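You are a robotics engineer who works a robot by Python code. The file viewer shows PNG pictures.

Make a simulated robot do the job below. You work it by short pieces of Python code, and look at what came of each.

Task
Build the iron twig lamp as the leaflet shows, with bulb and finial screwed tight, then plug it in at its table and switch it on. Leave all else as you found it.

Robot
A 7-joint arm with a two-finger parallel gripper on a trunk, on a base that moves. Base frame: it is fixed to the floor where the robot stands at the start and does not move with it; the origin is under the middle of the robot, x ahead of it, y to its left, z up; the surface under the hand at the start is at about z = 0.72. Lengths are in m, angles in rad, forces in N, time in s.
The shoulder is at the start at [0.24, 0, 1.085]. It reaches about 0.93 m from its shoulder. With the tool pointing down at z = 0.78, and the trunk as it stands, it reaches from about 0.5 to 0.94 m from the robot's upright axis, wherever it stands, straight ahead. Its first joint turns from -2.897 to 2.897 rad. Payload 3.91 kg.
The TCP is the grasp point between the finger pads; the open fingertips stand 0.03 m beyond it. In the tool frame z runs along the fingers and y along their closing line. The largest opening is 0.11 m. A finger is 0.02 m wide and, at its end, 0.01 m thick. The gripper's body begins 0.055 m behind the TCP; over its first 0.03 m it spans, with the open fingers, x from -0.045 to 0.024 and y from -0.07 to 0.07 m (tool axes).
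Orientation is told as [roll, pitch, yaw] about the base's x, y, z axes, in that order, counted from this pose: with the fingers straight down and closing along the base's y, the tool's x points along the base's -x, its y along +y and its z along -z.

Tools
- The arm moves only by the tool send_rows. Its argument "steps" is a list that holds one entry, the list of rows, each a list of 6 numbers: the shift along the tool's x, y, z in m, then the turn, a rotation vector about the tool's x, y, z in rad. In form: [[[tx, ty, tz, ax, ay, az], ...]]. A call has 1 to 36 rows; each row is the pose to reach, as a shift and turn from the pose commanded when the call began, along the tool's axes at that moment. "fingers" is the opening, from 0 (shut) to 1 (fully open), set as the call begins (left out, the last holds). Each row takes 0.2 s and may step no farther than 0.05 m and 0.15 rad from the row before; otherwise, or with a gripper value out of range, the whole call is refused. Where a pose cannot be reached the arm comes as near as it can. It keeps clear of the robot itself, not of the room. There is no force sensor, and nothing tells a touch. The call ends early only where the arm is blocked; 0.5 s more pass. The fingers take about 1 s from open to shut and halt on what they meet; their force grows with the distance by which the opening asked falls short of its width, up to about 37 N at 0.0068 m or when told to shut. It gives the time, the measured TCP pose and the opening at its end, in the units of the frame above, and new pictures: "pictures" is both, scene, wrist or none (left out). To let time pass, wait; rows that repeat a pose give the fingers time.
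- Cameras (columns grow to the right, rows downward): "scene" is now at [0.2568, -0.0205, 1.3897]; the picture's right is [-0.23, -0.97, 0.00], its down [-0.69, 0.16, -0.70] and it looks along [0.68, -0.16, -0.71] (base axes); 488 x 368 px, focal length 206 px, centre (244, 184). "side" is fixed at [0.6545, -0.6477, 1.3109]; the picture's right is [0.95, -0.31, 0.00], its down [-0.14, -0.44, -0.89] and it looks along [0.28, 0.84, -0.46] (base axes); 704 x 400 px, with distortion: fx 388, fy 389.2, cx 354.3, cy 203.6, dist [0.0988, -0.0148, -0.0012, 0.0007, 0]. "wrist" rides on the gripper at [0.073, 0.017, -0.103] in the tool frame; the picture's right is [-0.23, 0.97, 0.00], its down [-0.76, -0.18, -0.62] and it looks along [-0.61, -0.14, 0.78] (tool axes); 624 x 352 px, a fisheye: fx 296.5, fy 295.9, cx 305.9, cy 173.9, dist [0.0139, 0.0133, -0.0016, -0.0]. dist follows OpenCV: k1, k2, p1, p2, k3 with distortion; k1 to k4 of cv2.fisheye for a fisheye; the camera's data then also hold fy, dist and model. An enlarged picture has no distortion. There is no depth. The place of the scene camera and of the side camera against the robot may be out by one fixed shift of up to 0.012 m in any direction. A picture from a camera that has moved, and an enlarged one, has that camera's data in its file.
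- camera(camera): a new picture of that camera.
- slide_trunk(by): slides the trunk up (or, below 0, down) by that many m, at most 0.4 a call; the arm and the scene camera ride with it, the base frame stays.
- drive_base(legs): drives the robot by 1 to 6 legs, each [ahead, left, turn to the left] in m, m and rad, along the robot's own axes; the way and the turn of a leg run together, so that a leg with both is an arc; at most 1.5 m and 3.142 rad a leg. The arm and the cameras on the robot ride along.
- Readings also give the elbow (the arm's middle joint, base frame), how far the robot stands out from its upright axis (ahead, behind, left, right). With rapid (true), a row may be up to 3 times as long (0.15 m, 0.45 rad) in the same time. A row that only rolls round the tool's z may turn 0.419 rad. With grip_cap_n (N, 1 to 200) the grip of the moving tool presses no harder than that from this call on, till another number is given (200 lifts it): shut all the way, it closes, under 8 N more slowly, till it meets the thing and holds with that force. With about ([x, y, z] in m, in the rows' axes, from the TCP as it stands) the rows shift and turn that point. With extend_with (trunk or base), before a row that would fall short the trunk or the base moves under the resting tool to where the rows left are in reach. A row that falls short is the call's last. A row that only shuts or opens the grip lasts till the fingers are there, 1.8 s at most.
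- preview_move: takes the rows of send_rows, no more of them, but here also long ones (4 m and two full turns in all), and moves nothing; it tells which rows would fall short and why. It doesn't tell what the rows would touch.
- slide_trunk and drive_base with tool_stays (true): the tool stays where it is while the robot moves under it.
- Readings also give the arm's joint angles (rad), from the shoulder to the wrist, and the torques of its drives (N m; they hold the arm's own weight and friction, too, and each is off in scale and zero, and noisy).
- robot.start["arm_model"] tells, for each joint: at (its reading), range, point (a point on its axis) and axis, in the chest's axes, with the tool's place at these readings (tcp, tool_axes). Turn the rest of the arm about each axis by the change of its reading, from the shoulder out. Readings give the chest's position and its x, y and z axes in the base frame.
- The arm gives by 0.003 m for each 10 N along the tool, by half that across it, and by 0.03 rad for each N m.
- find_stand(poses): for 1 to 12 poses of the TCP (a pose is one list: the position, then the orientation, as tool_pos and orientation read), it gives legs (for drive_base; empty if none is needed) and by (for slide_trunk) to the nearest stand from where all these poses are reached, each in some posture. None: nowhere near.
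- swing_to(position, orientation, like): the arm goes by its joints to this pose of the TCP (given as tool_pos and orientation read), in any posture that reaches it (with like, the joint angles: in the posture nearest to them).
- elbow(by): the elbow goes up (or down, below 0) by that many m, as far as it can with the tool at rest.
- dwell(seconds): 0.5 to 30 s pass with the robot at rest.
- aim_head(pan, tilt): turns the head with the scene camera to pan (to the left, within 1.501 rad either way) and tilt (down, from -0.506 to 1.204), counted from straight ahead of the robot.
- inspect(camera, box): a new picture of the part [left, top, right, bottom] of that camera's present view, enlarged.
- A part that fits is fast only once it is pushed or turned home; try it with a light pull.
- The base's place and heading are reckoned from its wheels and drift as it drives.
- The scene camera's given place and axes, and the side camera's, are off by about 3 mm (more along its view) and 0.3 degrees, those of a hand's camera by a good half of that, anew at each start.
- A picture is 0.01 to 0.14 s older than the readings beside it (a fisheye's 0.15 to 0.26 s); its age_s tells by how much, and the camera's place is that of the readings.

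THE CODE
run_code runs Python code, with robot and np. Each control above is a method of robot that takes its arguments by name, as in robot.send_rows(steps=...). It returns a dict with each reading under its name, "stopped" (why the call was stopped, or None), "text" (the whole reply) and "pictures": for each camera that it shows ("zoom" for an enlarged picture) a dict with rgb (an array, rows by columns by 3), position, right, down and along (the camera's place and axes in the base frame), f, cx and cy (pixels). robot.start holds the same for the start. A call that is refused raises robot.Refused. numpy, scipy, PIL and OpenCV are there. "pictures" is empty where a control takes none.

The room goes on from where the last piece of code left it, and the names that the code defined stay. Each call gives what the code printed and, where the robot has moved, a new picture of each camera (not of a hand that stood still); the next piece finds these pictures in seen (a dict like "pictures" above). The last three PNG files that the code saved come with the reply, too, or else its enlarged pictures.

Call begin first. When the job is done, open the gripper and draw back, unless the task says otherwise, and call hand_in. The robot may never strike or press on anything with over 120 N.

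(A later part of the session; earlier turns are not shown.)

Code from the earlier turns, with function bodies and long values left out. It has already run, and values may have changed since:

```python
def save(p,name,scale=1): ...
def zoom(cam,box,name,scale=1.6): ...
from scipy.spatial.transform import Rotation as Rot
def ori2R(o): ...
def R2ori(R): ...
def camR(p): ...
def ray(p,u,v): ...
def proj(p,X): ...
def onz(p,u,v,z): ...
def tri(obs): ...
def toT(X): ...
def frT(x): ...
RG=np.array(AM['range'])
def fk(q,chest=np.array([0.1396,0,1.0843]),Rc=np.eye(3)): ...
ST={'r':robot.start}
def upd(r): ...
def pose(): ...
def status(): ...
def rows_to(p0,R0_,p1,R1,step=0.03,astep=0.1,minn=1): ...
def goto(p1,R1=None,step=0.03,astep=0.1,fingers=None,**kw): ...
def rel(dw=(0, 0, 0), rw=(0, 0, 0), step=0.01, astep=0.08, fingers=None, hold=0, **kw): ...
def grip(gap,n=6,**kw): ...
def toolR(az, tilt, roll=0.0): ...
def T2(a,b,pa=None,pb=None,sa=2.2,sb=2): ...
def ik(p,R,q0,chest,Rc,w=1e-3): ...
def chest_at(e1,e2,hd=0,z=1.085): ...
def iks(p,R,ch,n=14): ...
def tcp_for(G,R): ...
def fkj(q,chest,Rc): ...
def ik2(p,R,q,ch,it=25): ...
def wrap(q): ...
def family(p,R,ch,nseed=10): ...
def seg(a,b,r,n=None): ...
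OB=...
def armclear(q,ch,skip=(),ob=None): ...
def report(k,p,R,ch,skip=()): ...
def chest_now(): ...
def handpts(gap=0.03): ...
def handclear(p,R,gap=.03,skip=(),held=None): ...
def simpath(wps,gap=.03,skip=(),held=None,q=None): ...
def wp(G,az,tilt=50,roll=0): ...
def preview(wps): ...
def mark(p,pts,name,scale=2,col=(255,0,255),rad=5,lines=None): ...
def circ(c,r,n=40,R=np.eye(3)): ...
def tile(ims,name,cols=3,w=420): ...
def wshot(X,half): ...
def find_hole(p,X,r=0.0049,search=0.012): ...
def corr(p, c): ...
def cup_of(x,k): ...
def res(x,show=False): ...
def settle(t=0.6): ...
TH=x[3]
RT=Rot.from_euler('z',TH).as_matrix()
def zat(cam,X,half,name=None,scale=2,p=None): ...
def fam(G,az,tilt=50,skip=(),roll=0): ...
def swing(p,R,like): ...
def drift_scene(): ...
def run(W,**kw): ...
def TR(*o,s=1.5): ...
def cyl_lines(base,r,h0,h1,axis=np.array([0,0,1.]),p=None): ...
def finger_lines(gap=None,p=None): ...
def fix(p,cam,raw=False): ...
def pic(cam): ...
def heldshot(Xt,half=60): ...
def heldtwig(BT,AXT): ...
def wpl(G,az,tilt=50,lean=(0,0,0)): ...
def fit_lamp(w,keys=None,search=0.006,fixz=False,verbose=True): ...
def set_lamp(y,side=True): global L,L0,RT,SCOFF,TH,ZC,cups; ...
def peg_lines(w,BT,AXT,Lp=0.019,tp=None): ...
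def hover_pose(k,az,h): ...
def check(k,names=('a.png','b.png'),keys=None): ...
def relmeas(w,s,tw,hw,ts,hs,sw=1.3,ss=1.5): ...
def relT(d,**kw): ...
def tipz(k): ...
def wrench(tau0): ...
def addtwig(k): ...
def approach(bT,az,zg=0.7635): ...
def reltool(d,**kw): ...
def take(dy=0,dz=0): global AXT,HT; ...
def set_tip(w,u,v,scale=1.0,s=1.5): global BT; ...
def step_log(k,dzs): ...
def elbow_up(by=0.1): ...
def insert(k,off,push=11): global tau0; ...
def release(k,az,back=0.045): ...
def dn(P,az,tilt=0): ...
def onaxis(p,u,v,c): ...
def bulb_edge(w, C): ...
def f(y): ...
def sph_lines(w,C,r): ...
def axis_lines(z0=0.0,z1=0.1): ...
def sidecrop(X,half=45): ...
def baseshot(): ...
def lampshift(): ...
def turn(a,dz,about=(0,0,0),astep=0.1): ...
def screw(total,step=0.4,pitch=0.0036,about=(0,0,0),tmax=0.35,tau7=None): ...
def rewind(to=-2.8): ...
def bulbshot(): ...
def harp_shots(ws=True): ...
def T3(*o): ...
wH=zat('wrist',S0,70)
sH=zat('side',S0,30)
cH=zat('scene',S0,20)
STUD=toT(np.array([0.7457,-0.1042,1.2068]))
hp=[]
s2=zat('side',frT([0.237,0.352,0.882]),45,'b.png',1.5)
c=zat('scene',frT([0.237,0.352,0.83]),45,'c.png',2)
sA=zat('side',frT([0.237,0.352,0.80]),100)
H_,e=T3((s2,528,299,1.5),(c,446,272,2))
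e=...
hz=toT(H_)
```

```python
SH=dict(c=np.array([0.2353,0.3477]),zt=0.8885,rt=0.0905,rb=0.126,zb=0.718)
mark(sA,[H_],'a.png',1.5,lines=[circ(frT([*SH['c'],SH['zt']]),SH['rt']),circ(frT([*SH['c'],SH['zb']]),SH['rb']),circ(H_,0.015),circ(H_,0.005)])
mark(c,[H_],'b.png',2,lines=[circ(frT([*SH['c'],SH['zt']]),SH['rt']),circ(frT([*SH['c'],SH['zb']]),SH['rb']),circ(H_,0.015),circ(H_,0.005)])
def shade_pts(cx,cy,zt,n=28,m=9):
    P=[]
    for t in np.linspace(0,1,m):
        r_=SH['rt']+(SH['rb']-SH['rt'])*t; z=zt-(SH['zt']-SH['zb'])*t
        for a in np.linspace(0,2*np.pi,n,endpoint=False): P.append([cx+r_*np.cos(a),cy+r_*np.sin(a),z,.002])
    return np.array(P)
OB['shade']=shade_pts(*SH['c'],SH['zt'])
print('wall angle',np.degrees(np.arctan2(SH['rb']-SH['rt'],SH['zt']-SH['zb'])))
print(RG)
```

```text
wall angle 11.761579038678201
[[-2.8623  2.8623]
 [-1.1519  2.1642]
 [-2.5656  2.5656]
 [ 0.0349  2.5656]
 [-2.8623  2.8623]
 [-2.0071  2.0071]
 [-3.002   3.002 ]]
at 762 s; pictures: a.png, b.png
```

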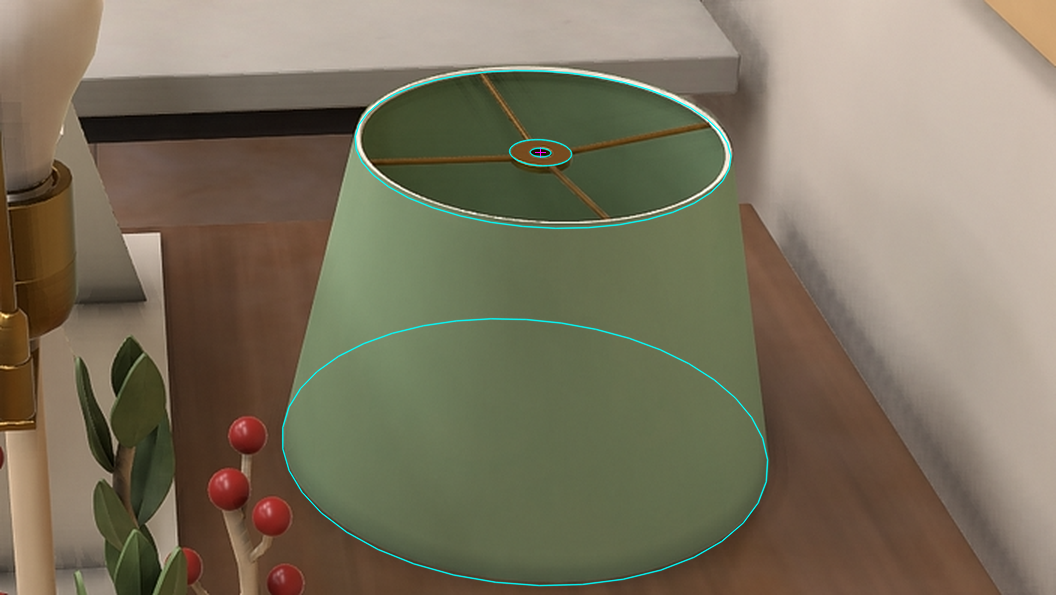

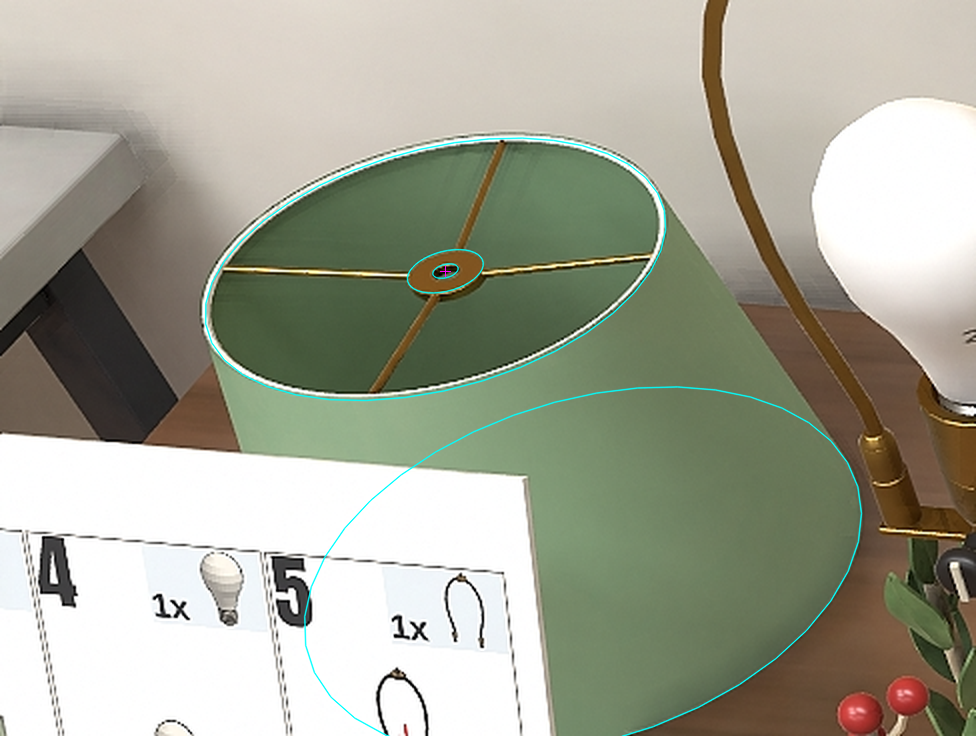

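```python
import time
SH['zt']=0.890
AL=np.arctan2(SH['rb']-SH['rt'],SH['zt']-SH['zb'])
def rim_grasp(phi,sg,beta,flip,depth=0.0):
    # returns TCP offset from the top-rim centre and tool axes, both in table axes
    f=np.radians(phi); r_=np.array([np.cos(f),np.sin(f),0]); t=sg*np.array([-np.sin(f),np.cos(f),0]); up=np.array([0,0,1.])
    dwn=r_*np.sin(AL)-up*np.cos(AL); n=r_*np.cos(AL)+up*np.sin(AL); b=np.radians(beta)
    z=dwn*np.cos(b)+t*np.sin(b); x=dwn*np.sin(b)-t*np.cos(b)   # camera under
    if flip: x=-x
    y=np.cross(z,x)
    return r_*SH['rt']+dwn*depth, np.c_[x,y,z]
def sh_pose(G,C,yaw=0):
    Rz=Rot.from_euler('z',np.radians(yaw)).as_matrix(); return frT(np.array(C)+Rz@G[0]), RT@Rz@G[1]
def marg(q): return np.minimum(q-RG[:,0],RG[:,1]-q)
def ikopt(p,R,q,ch,it=3):
    q,ok=ik2(p,R,q,ch,12)
    if not ok: return q,False
    for i in range(it):
        J=fkj(q,*ch)[3]; n=np.linalg.svd(J)[2][-1]
        cost=lambda q_: np.sum(np.exp(-marg(q_)/0.15)*np.array([1,.3,1,1,1,1,1]))
        g=(cost(q+.01*n)-cost(q-.01*n))/.02
        q,ok=ik2(p,R,q-np.clip(g*0.1,-.04,.04)*n,ch,6)
    return q,ok
def follow(W,q,ch,skip=(),ds=0.04):
    p0,R0_=W[0]; lim=np.full(7,9.); ca=(9,''); qs=[q]
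    for p1,R1 in W[1:]:
        d,rv,n=rows_to(p0,R0_,p1,R1,ds,0.15)
        for i in range(n):
            q,ok=ikopt(p0+R0_@d*(i+1)/n,R0_@Rot.from_rotvec(rv*(i+1)/n).as_matrix(),q,ch,1)
            if not ok: return None
            lim=np.minimum(lim,marg(q))
        ca=min(ca,armclear(q,ch,skip)); qs.append(q); p0,R0_=p1,R1
    return lim,ca,qs
def shade_path(G,yaw):
    c_=SH['c']
    return [sh_pose(G,[*c_,.89]),sh_pose(G,[*c_,1.22]),sh_pose(G,[.10,.2,1.395],yaw/2),sh_pose(G,[0,0,1.395],yaw),sh_pose(G,[0,0,1.204],yaw)]
t0=time.time(); res=[]
seeds=[np.array(x) for x in ([-1.2,2.0,1.4,1.3,-2.0,-1.8,0.],[-1.2,2.0,1.4,1.3,1.1,1.8,0.])]
for stand in [(-.64,-.1),(-.64,.1),(-.70,.2)]:
  ch=chest_at(*stand,0,1.16)
  for phi,sg in [(-35,1),(-55,1),(235,1),(255,1),(54,-1),(125,-1)]:
    for beta in (25,38):
      for flip in (0,1):
        G=rim_grasp(phi,sg,beta,flip); W=shade_path(G,-9.5)
        for si,s0 in enumerate(seeds):
            q,ok=ik2(*W[0],s0,ch,60)
            if not ok: continue
            q=wrap(q); q,ok=ikopt(*W[0],q,ch,10)
            if not ok or marg(q).min()<0: continue
            o=follow(W,q,ch,('shade',))
            if o is None: continue
            l=o[0].copy(); l[1]+=0.15
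            res.append((l.min(),int(l.argmin())+1,min(o[1],armclear(q,ch,('shade',))),stand,phi,sg,beta,flip,si,[x.round(2) for x in o[2]]))
  print(time.time()-t0)
res.sort(key=lambda r:-r[0])
for r in res[:25]: print('%.2f j%d'%r[:2],'%.3f %s'%r[2],r[3:9],r[9][0],r[9][3])
```

```text
2.440699577331543
6.355835437774658
10.497060298919678
0.26 j2 0.013 leaflet ((-0.64, 0.1), 54, -1, 38, 0, 0) [-1.    1.33  1.44  0.84 -1.72 -0.94  1.01] [-1.09  2.05  0.85  1.7  -1.97 -1.48 -0.05]
0.26 j6 0.008 leaflet ((-0.64, -0.1), 235, 1, 38, 1, 1) [-1.13  1.33  1.4   0.75  1.18  1.33  1.05] [-1.55  2.02  0.75  1.81  0.6   1.48 -0.04]
0.26 j2 0.013 leaflet ((-0.64, 0.1), 54, -1, 38, 1, 1) [-1.    1.34  1.45  0.84  1.41  0.93  1.01] [-1.1   2.06  0.86  1.7   1.17  1.47 -0.05]
0.26 j6 0.008 leaflet ((-0.64, -0.1), 235, 1, 38, 0, 0) [-1.13  1.33  1.39  0.75 -1.95 -1.33  1.04] [-1.48  1.96  0.71  1.81 -2.47 -1.53 -0.11]
0.24 j2 0.017 leaflet ((-0.7, 0.2), 54, -1, 38, 0, 0) [-0.8   1.36  1.48  0.79 -1.68 -0.86  0.84] [-0.72  2.07  0.98  1.5  -1.78 -1.51 -0.14]
0.24 j2 0.018 leaflet ((-0.7, 0.2), 54, -1, 38, 1, 1) [-0.8   1.36  1.49  0.79  1.46  0.86  0.84] [-0.73  2.08  0.98  1.5   1.36  1.5  -0.14]
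0.22 j4 0.006 leaflet ((-0.64, -0.1), 255, 1, 38, 1, 1) [-1.22  1.32  1.47  1.01  1.33  1.04  0.56] [-1.47  2.03  0.7   1.88  0.86  1.44 -0.48]
0.22 j4 0.006 leaflet ((-0.64, -0.1), 255, 1, 38, 0, 0) [-1.21  1.31  1.45  1.01 -1.8  -1.04  0.56] [-1.45  2.01  0.69  1.88 -2.26 -1.46 -0.5 ]
0.21 j4 0.003 leaflet ((-0.64, 0.1), 235, 1, 38, 0, 0) [-1.26  1.29  1.55  1.48 -1.75 -1.03  0.45] [-1.02  2.1   0.72  1.89 -2.25 -1.38 -0.6 ]
0.20 j2 0.005 leaflet ((-0.7, 0.2), 235, 1, 38, 0, 0) [-1.02  1.33  1.58  1.4  -1.7  -0.92  0.28] [-0.61  2.11  0.91  1.67 -2.01 -1.42 -0.68]
0.20 j2 0.004 leaflet ((-0.64, 0.1), 235, 1, 38, 1, 1) [-1.26  1.3   1.57  1.48  1.38  1.02  0.45] [-1.04  2.12  0.73  1.89  0.87  1.36 -0.58]
0.19 j2 0.006 leaflet ((-0.7, 0.2), 235, 1, 38, 1, 1) [-1.02  1.34  1.59  1.4   1.42  0.91  0.28] [-0.62  2.12  0.92  1.67  1.12  1.4  -0.67]
0.18 j4 0.034 leaflet ((-0.64, -0.1), 255, 1, 25, 0, 0) [-1.08  1.4   1.51  0.83 -1.81 -1.22  0.55] [-1.36  2.09  0.76  1.73 -2.35 -1.66 -0.46]
0.17 j2 0.031 leaflet ((-0.64, -0.1), -55, 1, 38, 0, 0) [-1.03  1.48  1.76  1.02 -1.27 -0.73 -0.85] [-1.17  2.14  0.82  1.81 -1.73 -1.73 -1.38]
0.17 j2 0.032 leaflet ((-0.64, -0.1), -55, 1, 38, 1, 0) [-1.03  1.49  1.78  1.02 -1.28 -0.72  2.29] [-1.17  2.14  0.82  1.81 -1.73 -1.73  1.77]
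0.17 j2 0.032 leaflet ((-0.64, -0.1), -55, 1, 38, 0, 1) [-1.03  1.49  1.78  1.02  1.86  0.72  2.29] [-1.17  2.14  0.82  1.81  1.41  1.73  1.77]
0.17 j2 0.032 leaflet ((-0.64, -0.1), -55, 1, 38, 1, 1) [-1.03  1.5   1.79  1.02  1.86  0.72 -0.86] [-1.17  2.14  0.82  1.81  1.41  1.72 -1.38]
0.17 j2 0.034 leaflet ((-0.7, 0.2), 235, 1, 25, 0, 0) [-0.9   1.41  1.6   1.28 -1.74 -1.12  0.26] [-0.48  2.15  0.97  1.48 -2.11 -1.64 -0.61]
0.16 j2 0.036 leaflet ((-0.7, 0.2), 235, 1, 25, 1, 1) [-0.9   1.43  1.61  1.28  1.39  1.11  0.26] [-0.48  2.16  0.98  1.48  1.02  1.63 -0.6 ]
0.16 j2 0.014 leaflet ((-0.7, 0.2), 255, 1, 38, 0, 0) [-0.96  1.43  1.7   1.46 -1.44 -0.74 -0.33] [-0.49  2.16  0.97  1.63 -1.79 -1.51 -1.03]
0.16 j2 0.041 leaflet ((-0.7, 0.2), 255, 1, 25, 0, 0) [-0.85  1.47  1.68  1.3  -1.62 -0.97 -0.2 ] [-0.37  2.16  1.01  1.43 -1.92 -1.69 -0.94]
0.15 j2 0.031 leaflet ((-0.64, 0.1), 235, 1, 25, 0, 0) [-1.15  1.39  1.59  1.39 -1.75 -1.19  0.4 ] [-0.9   2.16  0.8   1.73 -2.34 -1.6  -0.55]
0.15 j2 0.020 leaflet ((-0.64, -0.1), 125, -1, 38, 0, 0) [-1.2   1.51  1.81  1.02 -1.09 -0.85 -0.62] [-1.64  2.16  0.76  1.88 -1.77 -1.78 -0.85]
0.15 j2 0.020 leaflet ((-0.64, -0.1), 125, -1, 38, 1, 1) [-1.2   1.52  1.83  1.02  2.04  0.83 -0.63] [-1.64  2.16  0.76  1.88  1.37  1.78 -0.85]
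0.15 j2 0.016 leaflet ((-0.7, 0.2), 255, 1, 38, 1, 1) [-0.96  1.44  1.72  1.46  1.69  0.72 -0.34] [-0.5   2.16  0.98  1.63  1.34  1.5  -1.03]
at 762 s; pictures: none, as the robot has not moved
```

```python
G=rim_grasp(-55,1,33,1); print(G[0],'\n',G[1])
W=[dn([0.001,0.07,1.25],-90),(frT([0.06,0.10,1.27]),RT@G[1])]
simpath(W,0.05); r=preview(W)
print({k:v for k,v in ST['r'].items() if k not in('pictures','text')})
```

```text
[ 0.0519 -0.0741  0.    ] 
 [[ 0.6239  0.5617  0.5434]
 [ 0.5712 -0.8022  0.1735]
 [ 0.5334  0.2021 -0.8214]]
wp [0.001 0.07  1.25 ] True arm 0.106 harp hand 0.022 harp lim 0.11 j2 [-1.18  2.04  1.44  1.07 -1.94 -1.9   1.6 ] elb [-0.33  0.03  1.33]
wp [0.06 0.1  1.27] True arm 0.124 harp hand 0.061 harp lim 0.12 j2 [-1.36  1.94  1.26  1.35 -1.66 -1.37  2.4 ] elb [-0.39  0.06  1.3 ]
every row is in reach
{'stopped': None, 'time': 761.9, 'tool_pos': [0.7456, -0.1096, 1.2442], 'orientation': [-0.002, -0.003, -1.812], 'finger_gap': 0.0497, 'joint angles': [-1.197, 2.061, 1.395, 1.276, -2.009, -1.861, 1.4], 'joint torques': [-0.06, 16.58, -7.91, -2.82, -0.03, 0.04, -0.02], 'elbow': [0.4213, -0.0023, 1.3341], 'trunk travel left (down, up)': [-0.674, 0.008], 'robot x, y, heading': [-0.0183, -0.1883, -0.222], 'stands out': [0.784, 0.34, 0.354, 0.34], 'chest position': [0.117, -0.2215, 1.1594], 'chest axes': [[0.9752, -0.2212, 0.0], [0.2212, 0.9752, 0.0], [0.0, 0.0, 1.0]], 'head pan, tilt': [0.099, 0.852]}
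at 762 s; pictures: scene, wrist, side
```

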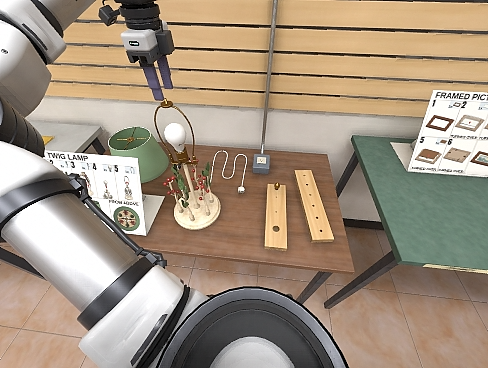

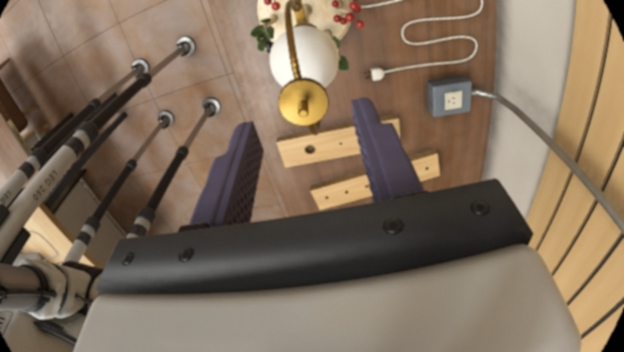

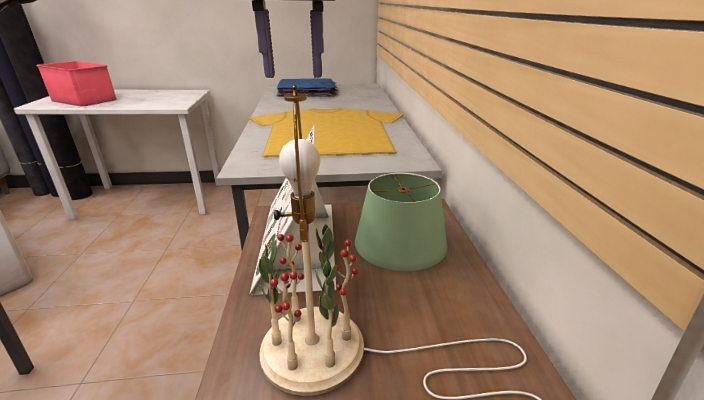

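```python
run(W)
def drive_to(e1,e2,**kw):
    x,y,h=ST['r']['robot x, y, heading']
    d=Rot.from_euler('z',-h).as_matrix()@(frT([e1,e2,0])-[x,y,0]); r=upd(robot.drive_base(legs=[[float(d[0]),float(d[1]),0]],**kw)); settle()
    x,y,h=ST['r']['robot x, y, heading']; print(r['stopped'],'robot at',toT([x,y,0]),h-TH); status()
drive_to(-0.66,-0.08)
```

```text
t 766.3 T [0.0569 0.1007 1.2726] z_tool(T) [ 0.5465  0.1812 -0.8176] x_tool(T) [0.6201 0.5687 0.5405] gap 0.0497 
 q [-1.339, 1.862, 1.164, 1.365, -1.546, -1.454, 2.388] tau [-0.01, 17.91, -8.39, -1.27, 0.23, 0.64, 0.01] elbowT [-0.3791  0.0671  1.2765] chest z 1.1597
arm clear 0.128 harp
None robot at [-0.6634 -0.087   0.    ] 0.012565006385355987
t 768.7 T [0.1206 0.2759 1.2722] z_tool(T) [ 0.5455  0.1809 -0.8184] x_tool(T) [0.6211 0.5684 0.5396] gap 0.0497 
 q [-1.339, 1.862, 1.164, 1.365, -1.546, -1.454, 2.388] tau [-0.12, 17.77, -8.71, -1.23, 0.24, 0.71, -0.01] elbowT [-0.3134  0.2446  1.2787] chest z 1.1597
at 769 s; pictures: scene, wrist, side
```

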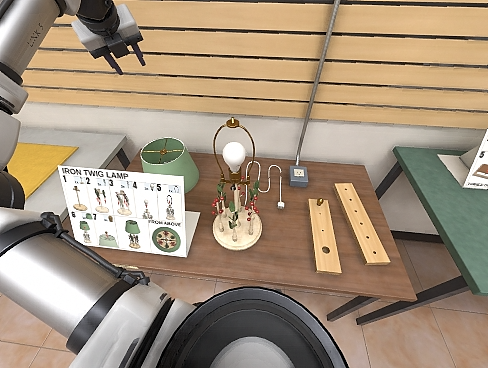

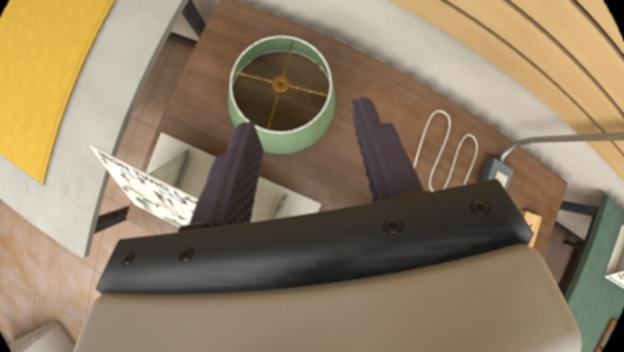

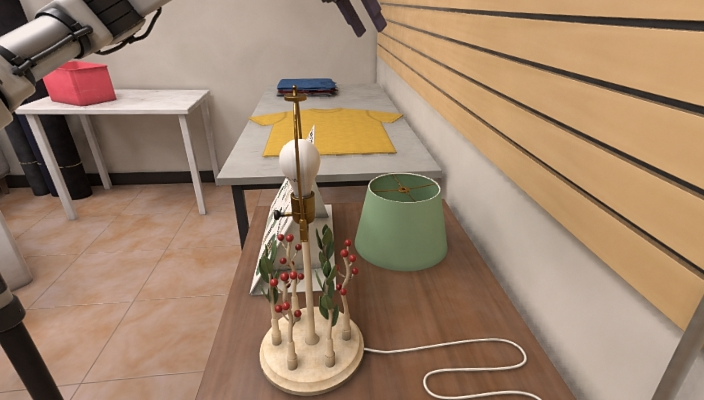

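```python
z=zoom('scene',[62,200,192,262],'a.png',2.2)
c1=zat('scene',frT([0,0,1.10]),60); mark(c1,[frT(STUD),frT([0,-.038,1.008]),frT([0,.038,1.008]),frT([-.046,0,1.013])],'b.png',2)
w1=zat('wrist',frT([*SH['c'],0.883]),70); mark(w1,[frT([*SH['c'],0.883])],'c.png',1.3,lines=[circ(frT([*SH['c'],SH['zt']]),SH['rt'])])
c_=SH['c']
W=[sh_pose(G,[*c_,1.10]),sh_pose(G,[*c_,0.96]),sh_pose(G,[*c_,.89])]
q=simpath(W,0.03,skip=('shade',))
W2=[sh_pose(G,[*c_,1.22]),sh_pose(G,[.12,.22,1.40],-5),sh_pose(G,[0,0,1.40],-9.5),sh_pose(G,[0,0,1.204],-9.5)]
simpath(W2,0.003,skip=('shade',),q=q)
r=preview(W+W2)
```

```text
wp [0.287 0.274 1.1  ] True arm 0.123 harp hand 0.228 harp lim 0.32 j2 [-0.9   1.66  1.39  0.85 -1.37 -1.18  2.52] elb [-0.17  0.18  1.2 ]
wp [0.287 0.274 0.96 ] True arm 0.079 leaflet hand 0.172 leaflet lim 0.50 j7 [-0.93  1.48  1.49  0.91 -1.26 -1.    2.46] elb [-0.18  0.19  1.13]
wp [0.287 0.274 0.89 ] True arm 0.026 leaflet hand 0.139 table lim 0.53 j7 [-0.91  1.39  1.52  0.86 -1.22 -0.9   2.47] elb [-0.18  0.18  1.1 ]
wp [0.287 0.274 1.22 ] True arm 0.041 leaflet hand 0.155 leaflet lim 0.31 j7 [-0.74  1.84  1.33  0.52 -1.45 -1.32  2.69] elb [-0.15  0.13  1.27]
wp [0.165 0.142 1.4  ] True arm 0.139 harp hand 0.257 harp lim 0.07 j2 [-1.01  2.1   1.12  1.07 -1.62 -1.63  2.38] elb [-0.24  0.16  1.35]
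wp [ 0.039 -0.082  1.4  ] True arm 0.240 harp hand 0.182 harp lim -0.04 j2 [-1.08  2.21  0.91  1.68 -1.81 -1.71  1.81] elb [-0.27  0.15  1.39]
wp [ 0.039 -0.082  1.204] True arm 0.079 harp hand 0.045 harp lim -0.01 j2 [-1.16  1.98  1.14  2.15 -1.58 -1.47  1.54] elb [-0.27  0.2   1.32]
every row is in reach
at 769 s; pictures: scene, wrist, side, a.png, b.png, c.png
```

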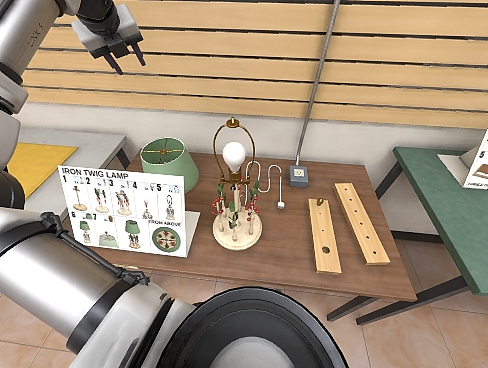

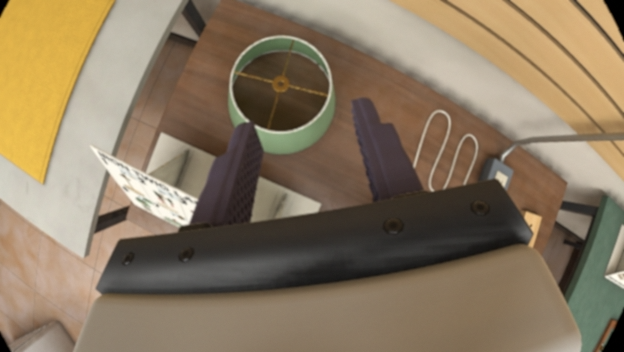

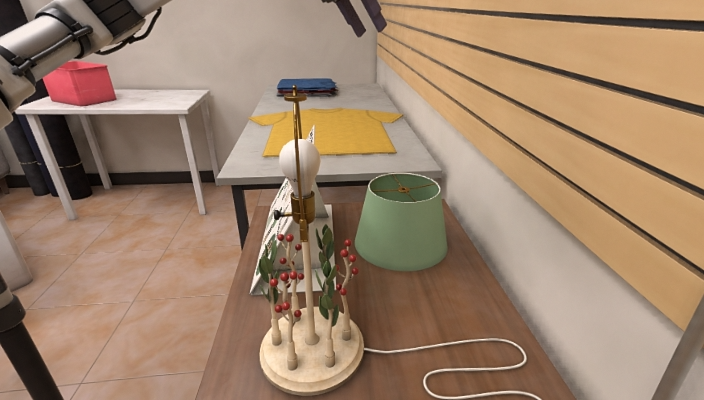

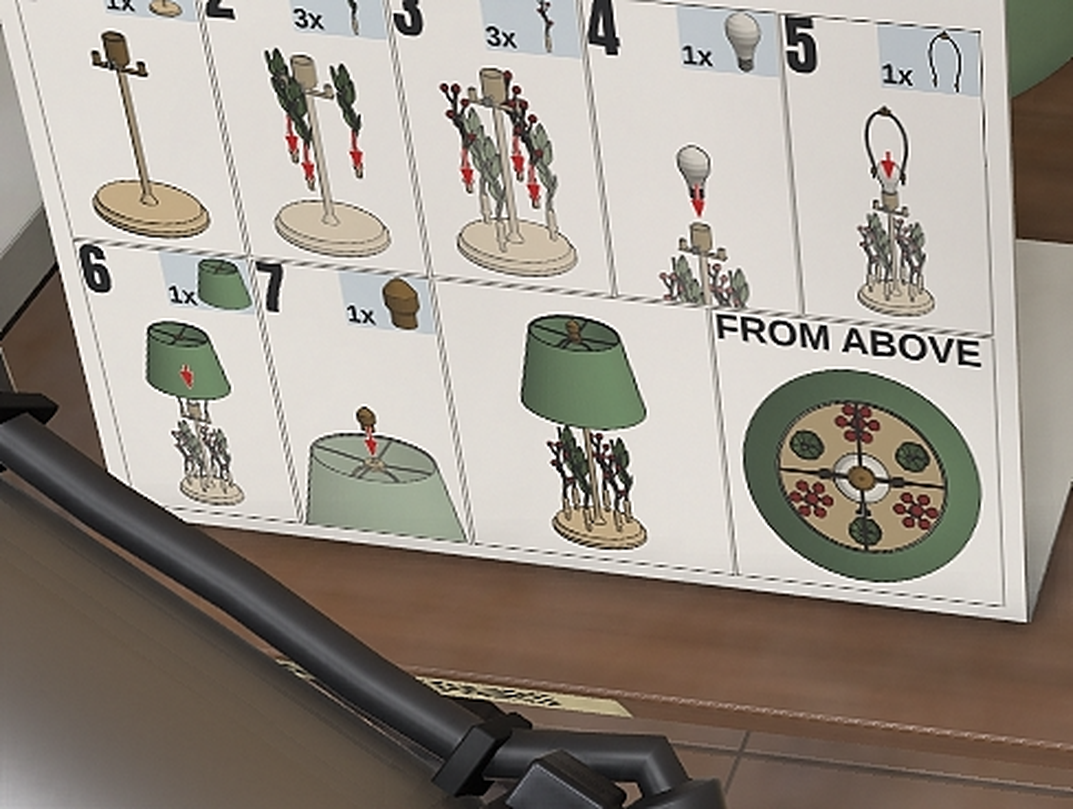

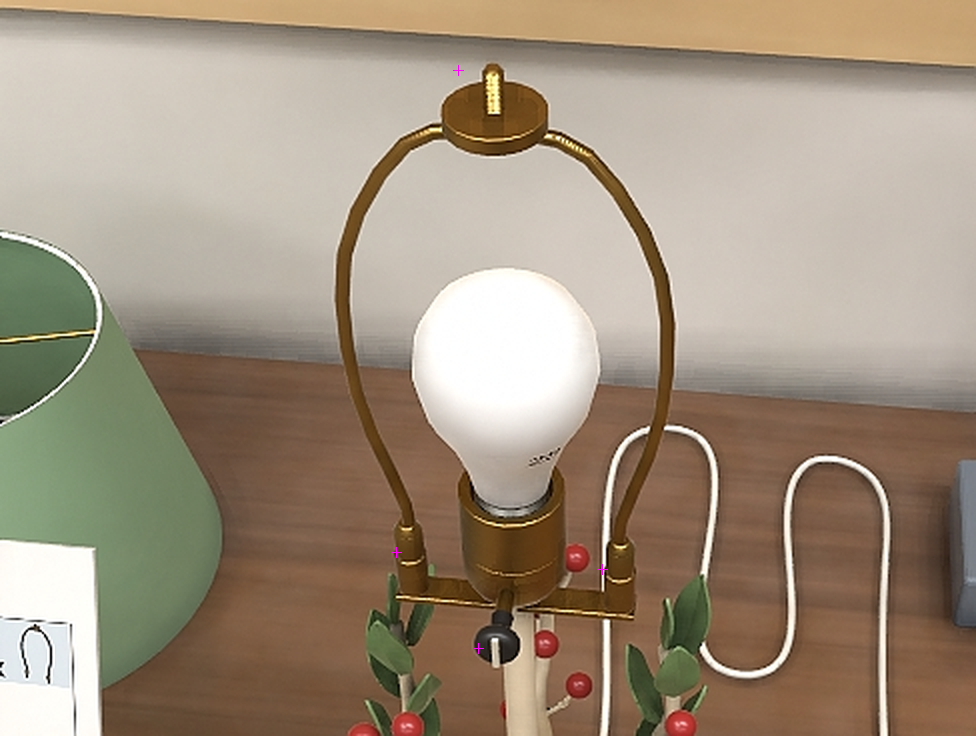

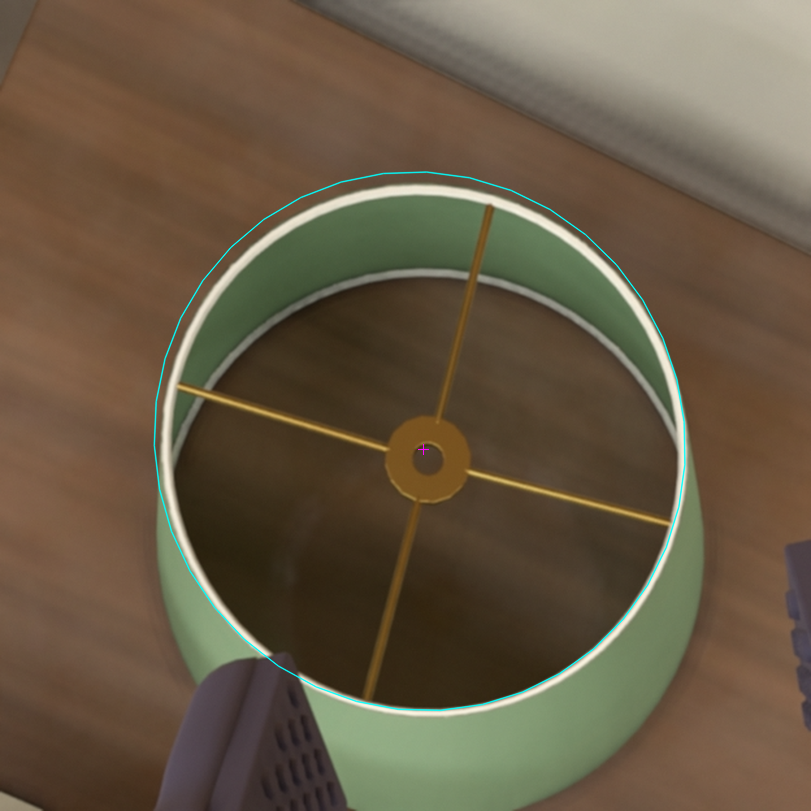

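```python
grip(0.036,2)
run([sh_pose(G,[*c_,1.10])])
elbow_up(0.06)
w2=zat('wrist',frT([*SH['c'],0.883]),120); mark(w2,[frT([*SH['c'],0.883])],'c.png',1.3,lines=[circ(frT([*SH['c'],SH['zt']]),SH['rt'])])
```

```text
t 772.4 T [0.2884 0.2747 1.1004] z_tool(T) [ 0.5434  0.1763 -0.8208] x_tool(T) [0.6242 0.569  0.5354] gap 0.0356 
 q [-0.897, 1.656, 1.374, 0.848, -1.349, -1.187, 2.519] tau [-0.39, 22.93, -7.09, 0.84, 0.12, 0.71, -0.03] elbowT [-0.1736  0.1803  1.1981] chest z 1.16
arm clear 0.121 harp
t 774.1 T [0.2887 0.2735 1.1011] z_tool(T) [ 0.5429  0.1752 -0.8213] x_tool(T) [0.6251 0.5687 0.5346] gap 0.0356 
 q [-0.89, 1.859, 1.829, 0.848, -1.805, -0.984, 2.519] tau [0.01, 22.1, -7.13, -3.5, 0.12, 0.67, 0.01] elbowT [-0.1778  0.1715  1.2566] chest z 1.1596
arm clear 0.135 harp
at 774 s; pictures: scene, wrist, side, c.png
```

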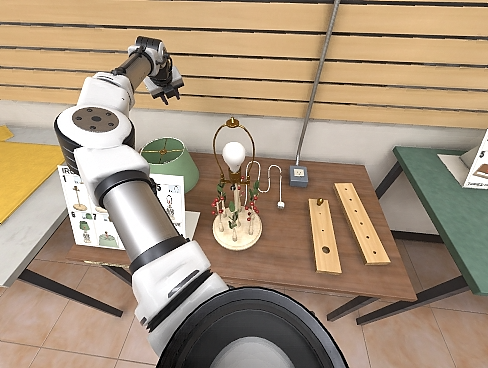

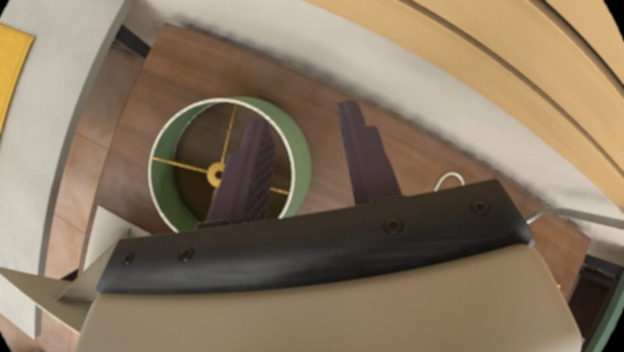

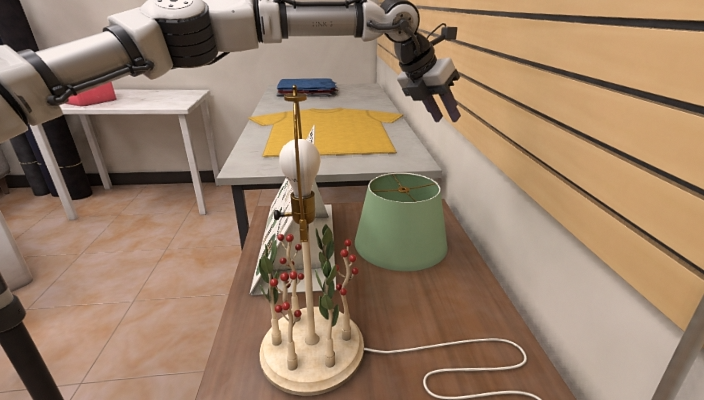

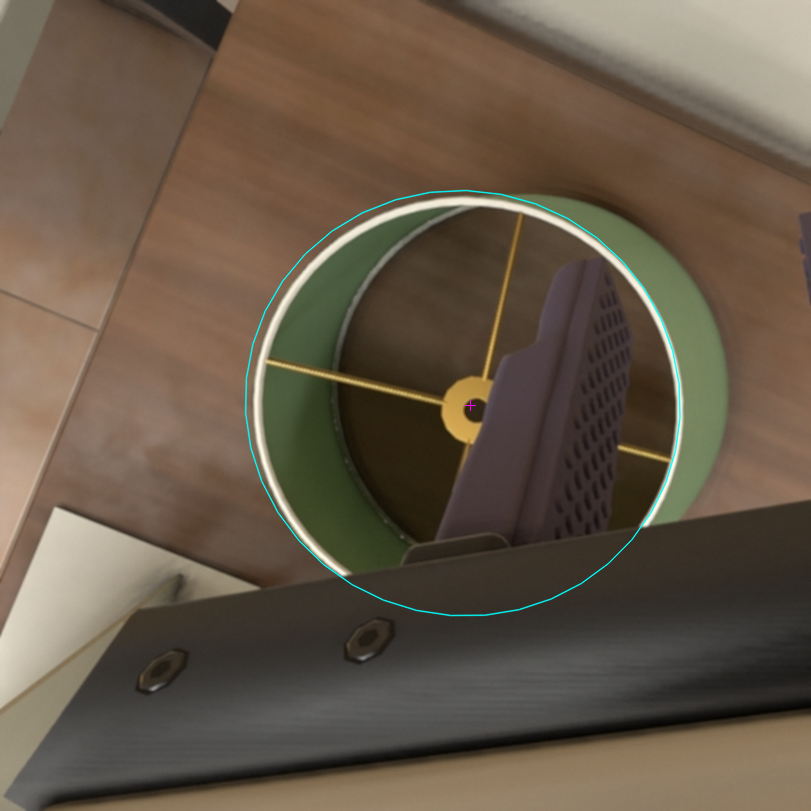

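```python
X,e=T3((w1,428,459,1.3),(w2,476,410,1.3)); print(toT(X),e)
for a_,b_ in (((488,206),(520,214)),((178,386),(266,361)),((668,523),(670,460))):
    Y,e=T3((w1,*a_,1.3),(w2,*b_,1.3)); d=toT(Y)-toT(X); print(toT(Y),e,np.hypot(*d[:2]),np.degrees(np.arctan2(d[1],d[0])))
SH['c']=toT(X)[:2]; c_=SH['c']
W=[sh_pose(G,[*c_,0.955])]
simpath(W,0.036,skip=('shade',)); run(W)
w3=zat('wrist',frT([*SH['c'],0.883]),175); mark(w3,[frT([*SH['c'],0.883]),sh_pose(G,[*c_,0.89])[0]],'c.png',1.3,lines=[circ(frT([*SH['c'],SH['zt']]),SH['rt'])])
```

```text
[0.234  0.3456 0.8793] [0.0001, 0.0001]
[0.3195 0.3603 0.8847] [0.0002, 0.0002] 0.0867826428368196 9.7627819386685
[0.2193 0.4317 0.8855] [0.0004, 0.0004] 0.08740747846171384 99.6425142756801
[0.2479 0.2596 0.8848] [0.0004, 0.0004] 0.08709816220814857 -80.78863484237029
wp [0.286 0.271 0.955] True arm 0.103 leaflet hand 0.169 leaflet lim 0.32 j2 [-0.91  1.69  1.94  0.94 -1.68 -0.77  2.41] elb [-0.18  0.19  1.19]
t 776.1 T [0.2861 0.2687 0.955 ] z_tool(T) [ 0.5446  0.1671 -0.8218] x_tool(T) [0.6243 0.5736 0.5303] gap 0.0356 
 q [-0.908, 1.698, 1.958, 0.941, -1.7, -0.763, 2.405] tau [-0.17, 22.8, -7.18, -3.62, 0.17, 0.68, -0.06] elbowT [-0.1773  0.1823  1.1949] chest z 1.1599
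arm clear 0.102 leaflet
at 776 s; pictures: scene, wrist, side, c.png
```

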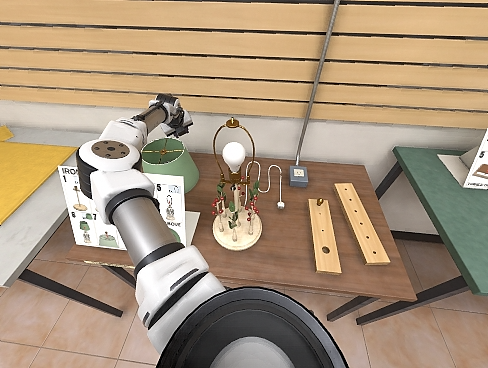

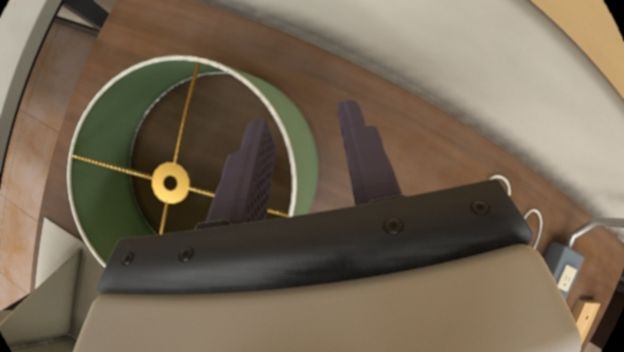

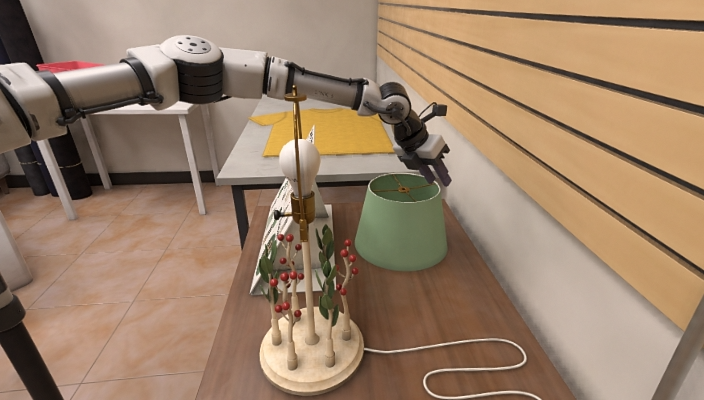

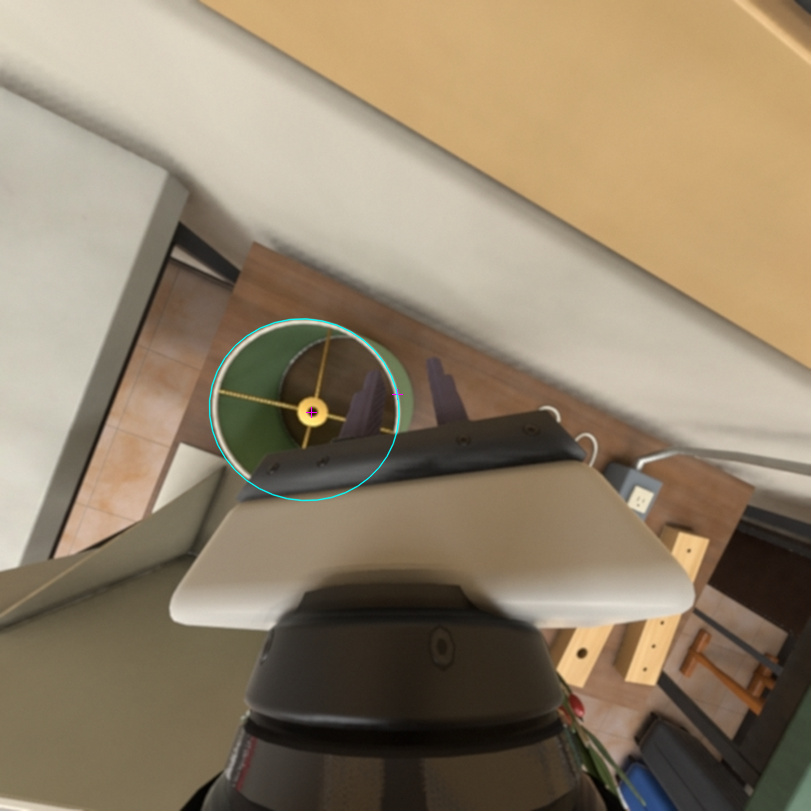

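```python
w3=zat('wrist',frT([*SH['c'],0.881]),40); mark(w3,[frT([*SH['c'],0.881])],'a.png',1.3)
SH['zt']=0.888; SH['rt']=0.0890; SH['rb']=0.1245; AL=np.arctan2(SH['rb']-SH['rt'],SH['zt']-SH['zb']); print(np.degrees(AL))
G=rim_grasp(-55,1,33,1); Gup=rim_grasp(-55,1,33,1,depth=-0.045); Gm=rim_grasp(-55,1,33,1,depth=-0.012)
W=[sh_pose(Gup,[*c_,0.888]),sh_pose(Gm,[*c_,0.888])]
simpath(W,0.036,skip=('shade',))
tau0=np.array(ST['r']['joint torques'])
run(W,step=0.012)
w4=zat('wrist',pose()[0],90); mark(w4,[pose()[0]],'b.png',1.3,lines=[circ(frT([*SH['c'],SH['zt']]),SH['rt'],120)])
s=zat('side',frT([*c_,0.90]),60,'c.png',1.5)
```

```text
11.795204152360526
wp [0.28  0.28  0.932] True arm 0.084 leaflet hand 0.156 leaflet lim 0.48 j2 [-0.92  1.67  1.97  0.93 -1.69 -0.73  2.42] elb [-0.18  0.19  1.18]
wp [0.284 0.275 0.9  ] True arm 0.059 leaflet hand 0.148 table lim 0.52 j2 [-0.89  1.62  1.99  0.9  -1.67 -0.69  2.41] elb [-0.17  0.18  1.16]
t 778.5 T [0.2845 0.2753 0.9028] z_tool(T) [ 0.5457  0.1753 -0.8195] x_tool(T) [0.6221 0.5705 0.5363] gap 0.0356 
 q [-0.892, 1.595, 1.97, 0.89, -1.628, -0.693, 2.405] tau [-0.22, 23.01, -7.17, -2.73, 0.11, 0.66, -0.03] elbowT [-0.1719  0.1852  1.1635] chest z 1.1691
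arm clear 0.058 shade
at 779 s; pictures: scene, wrist, side, a.png, b.png, c.png
```

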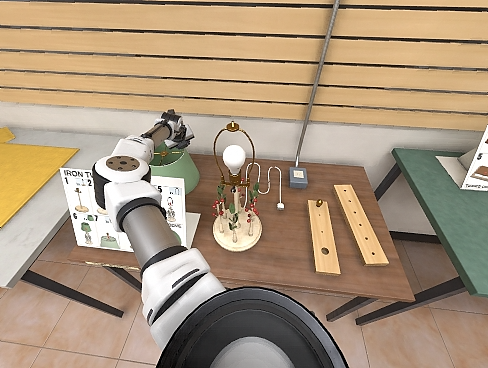

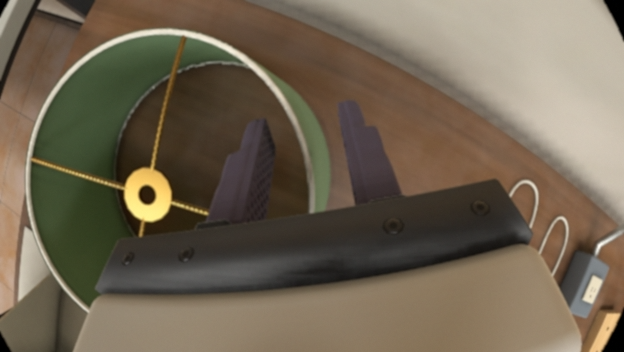

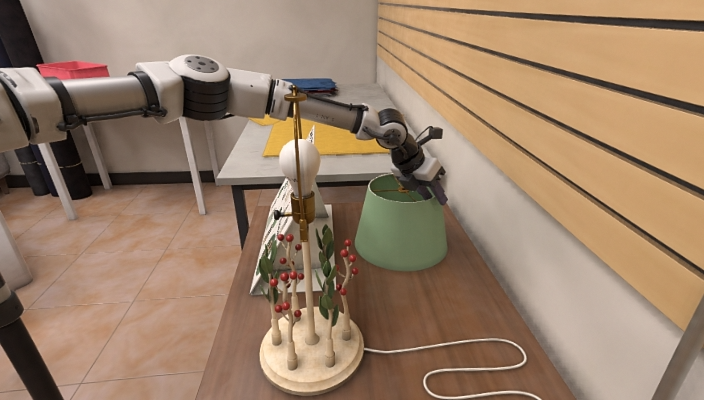

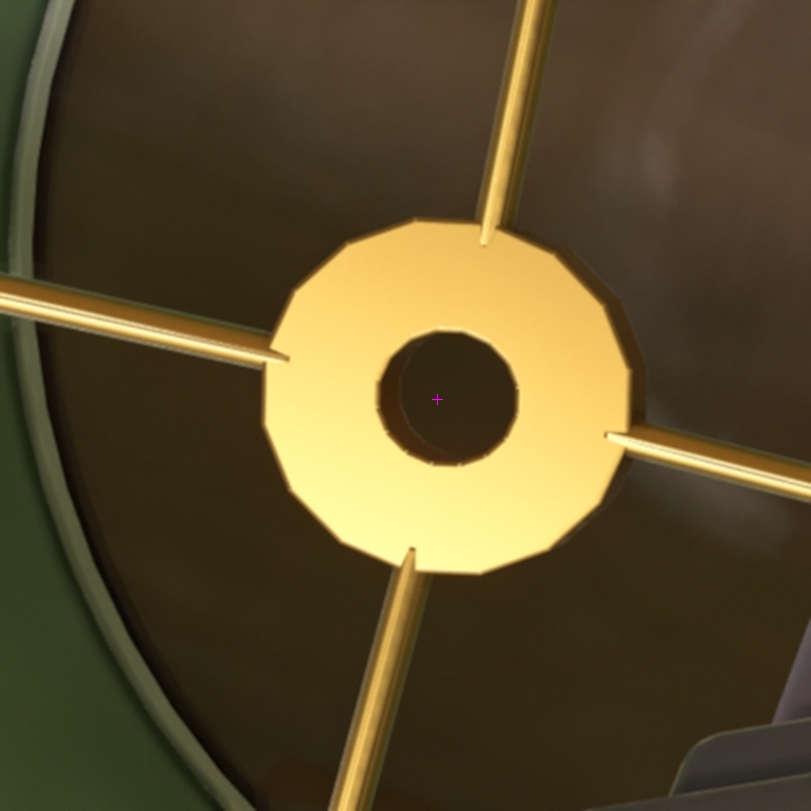

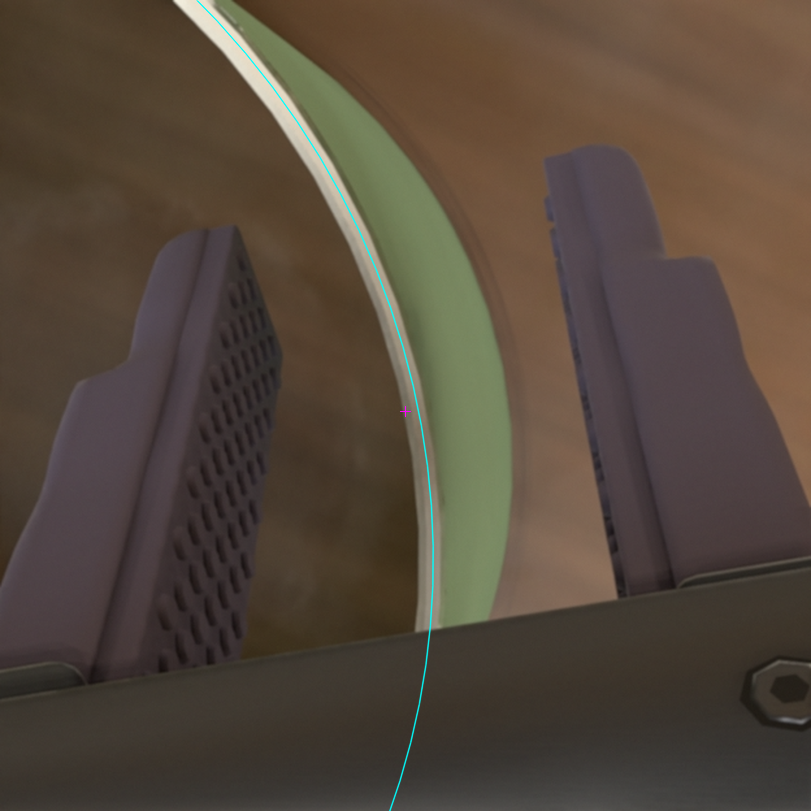

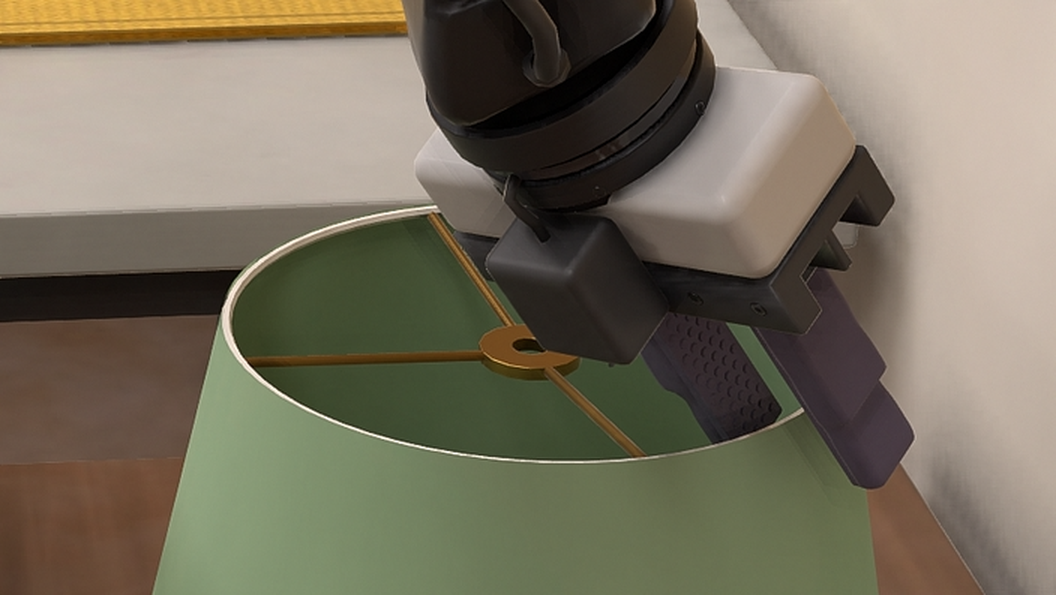

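```python
w4h=zat('wrist',frT([*SH['c'],0.881]),45)
run([sh_pose(G,[*c_,0.888])],step=0.006); print(wrench(tau0))
w5=zat('wrist',frT([*SH['c'],0.881]),50); mark(w5,[frT([*SH['c'],0.881])],'a.png',1.3)
w5f=pic('wrist')
tau0=np.array(ST['r']['joint torques'])
grip(0.016,6); grip(0.009,5); 
w=zat('wrist',pose()[0],70); mark(w,[pose()[0]],'b.png',1.3)
s=zat('side',frT([*c_,0.90]),60,'c.png',1.5); status()
```

```text
t 780.7 T [0.2847 0.2723 0.8846] z_tool(T) [ 0.5475  0.1686 -0.8197] x_tool(T) [0.6208 0.575  0.5329] gap 0.0356 
 q [-0.883, 1.564, 1.969, 0.871, -1.616, -0.679, 2.407] tau [0.22, 22.86, -7.18, -2.58, 0.07, 0.68, -0.01] elbowT [-0.1692  0.1815  1.1512] chest z 1.1691
arm clear 0.041 shade
[ 4.673   2.8113 -2.0274]
t 784.1 T [0.2847 0.2723 0.8847] z_tool(T) [ 0.5475  0.1686 -0.8197] x_tool(T) [0.6208 0.575  0.5329] gap 0.0095 
 q [-0.885, 1.564, 1.969, 0.871, -1.616, -0.679, 2.407] tau [-0.3, 23.08, -6.87, -2.48, 0.14, 0.66, 0.0] elbowT [-0.1692  0.1815  1.1512] chest z 1.1691
at 784 s; pictures: scene, wrist, side, a.png, b.png, c.png
```

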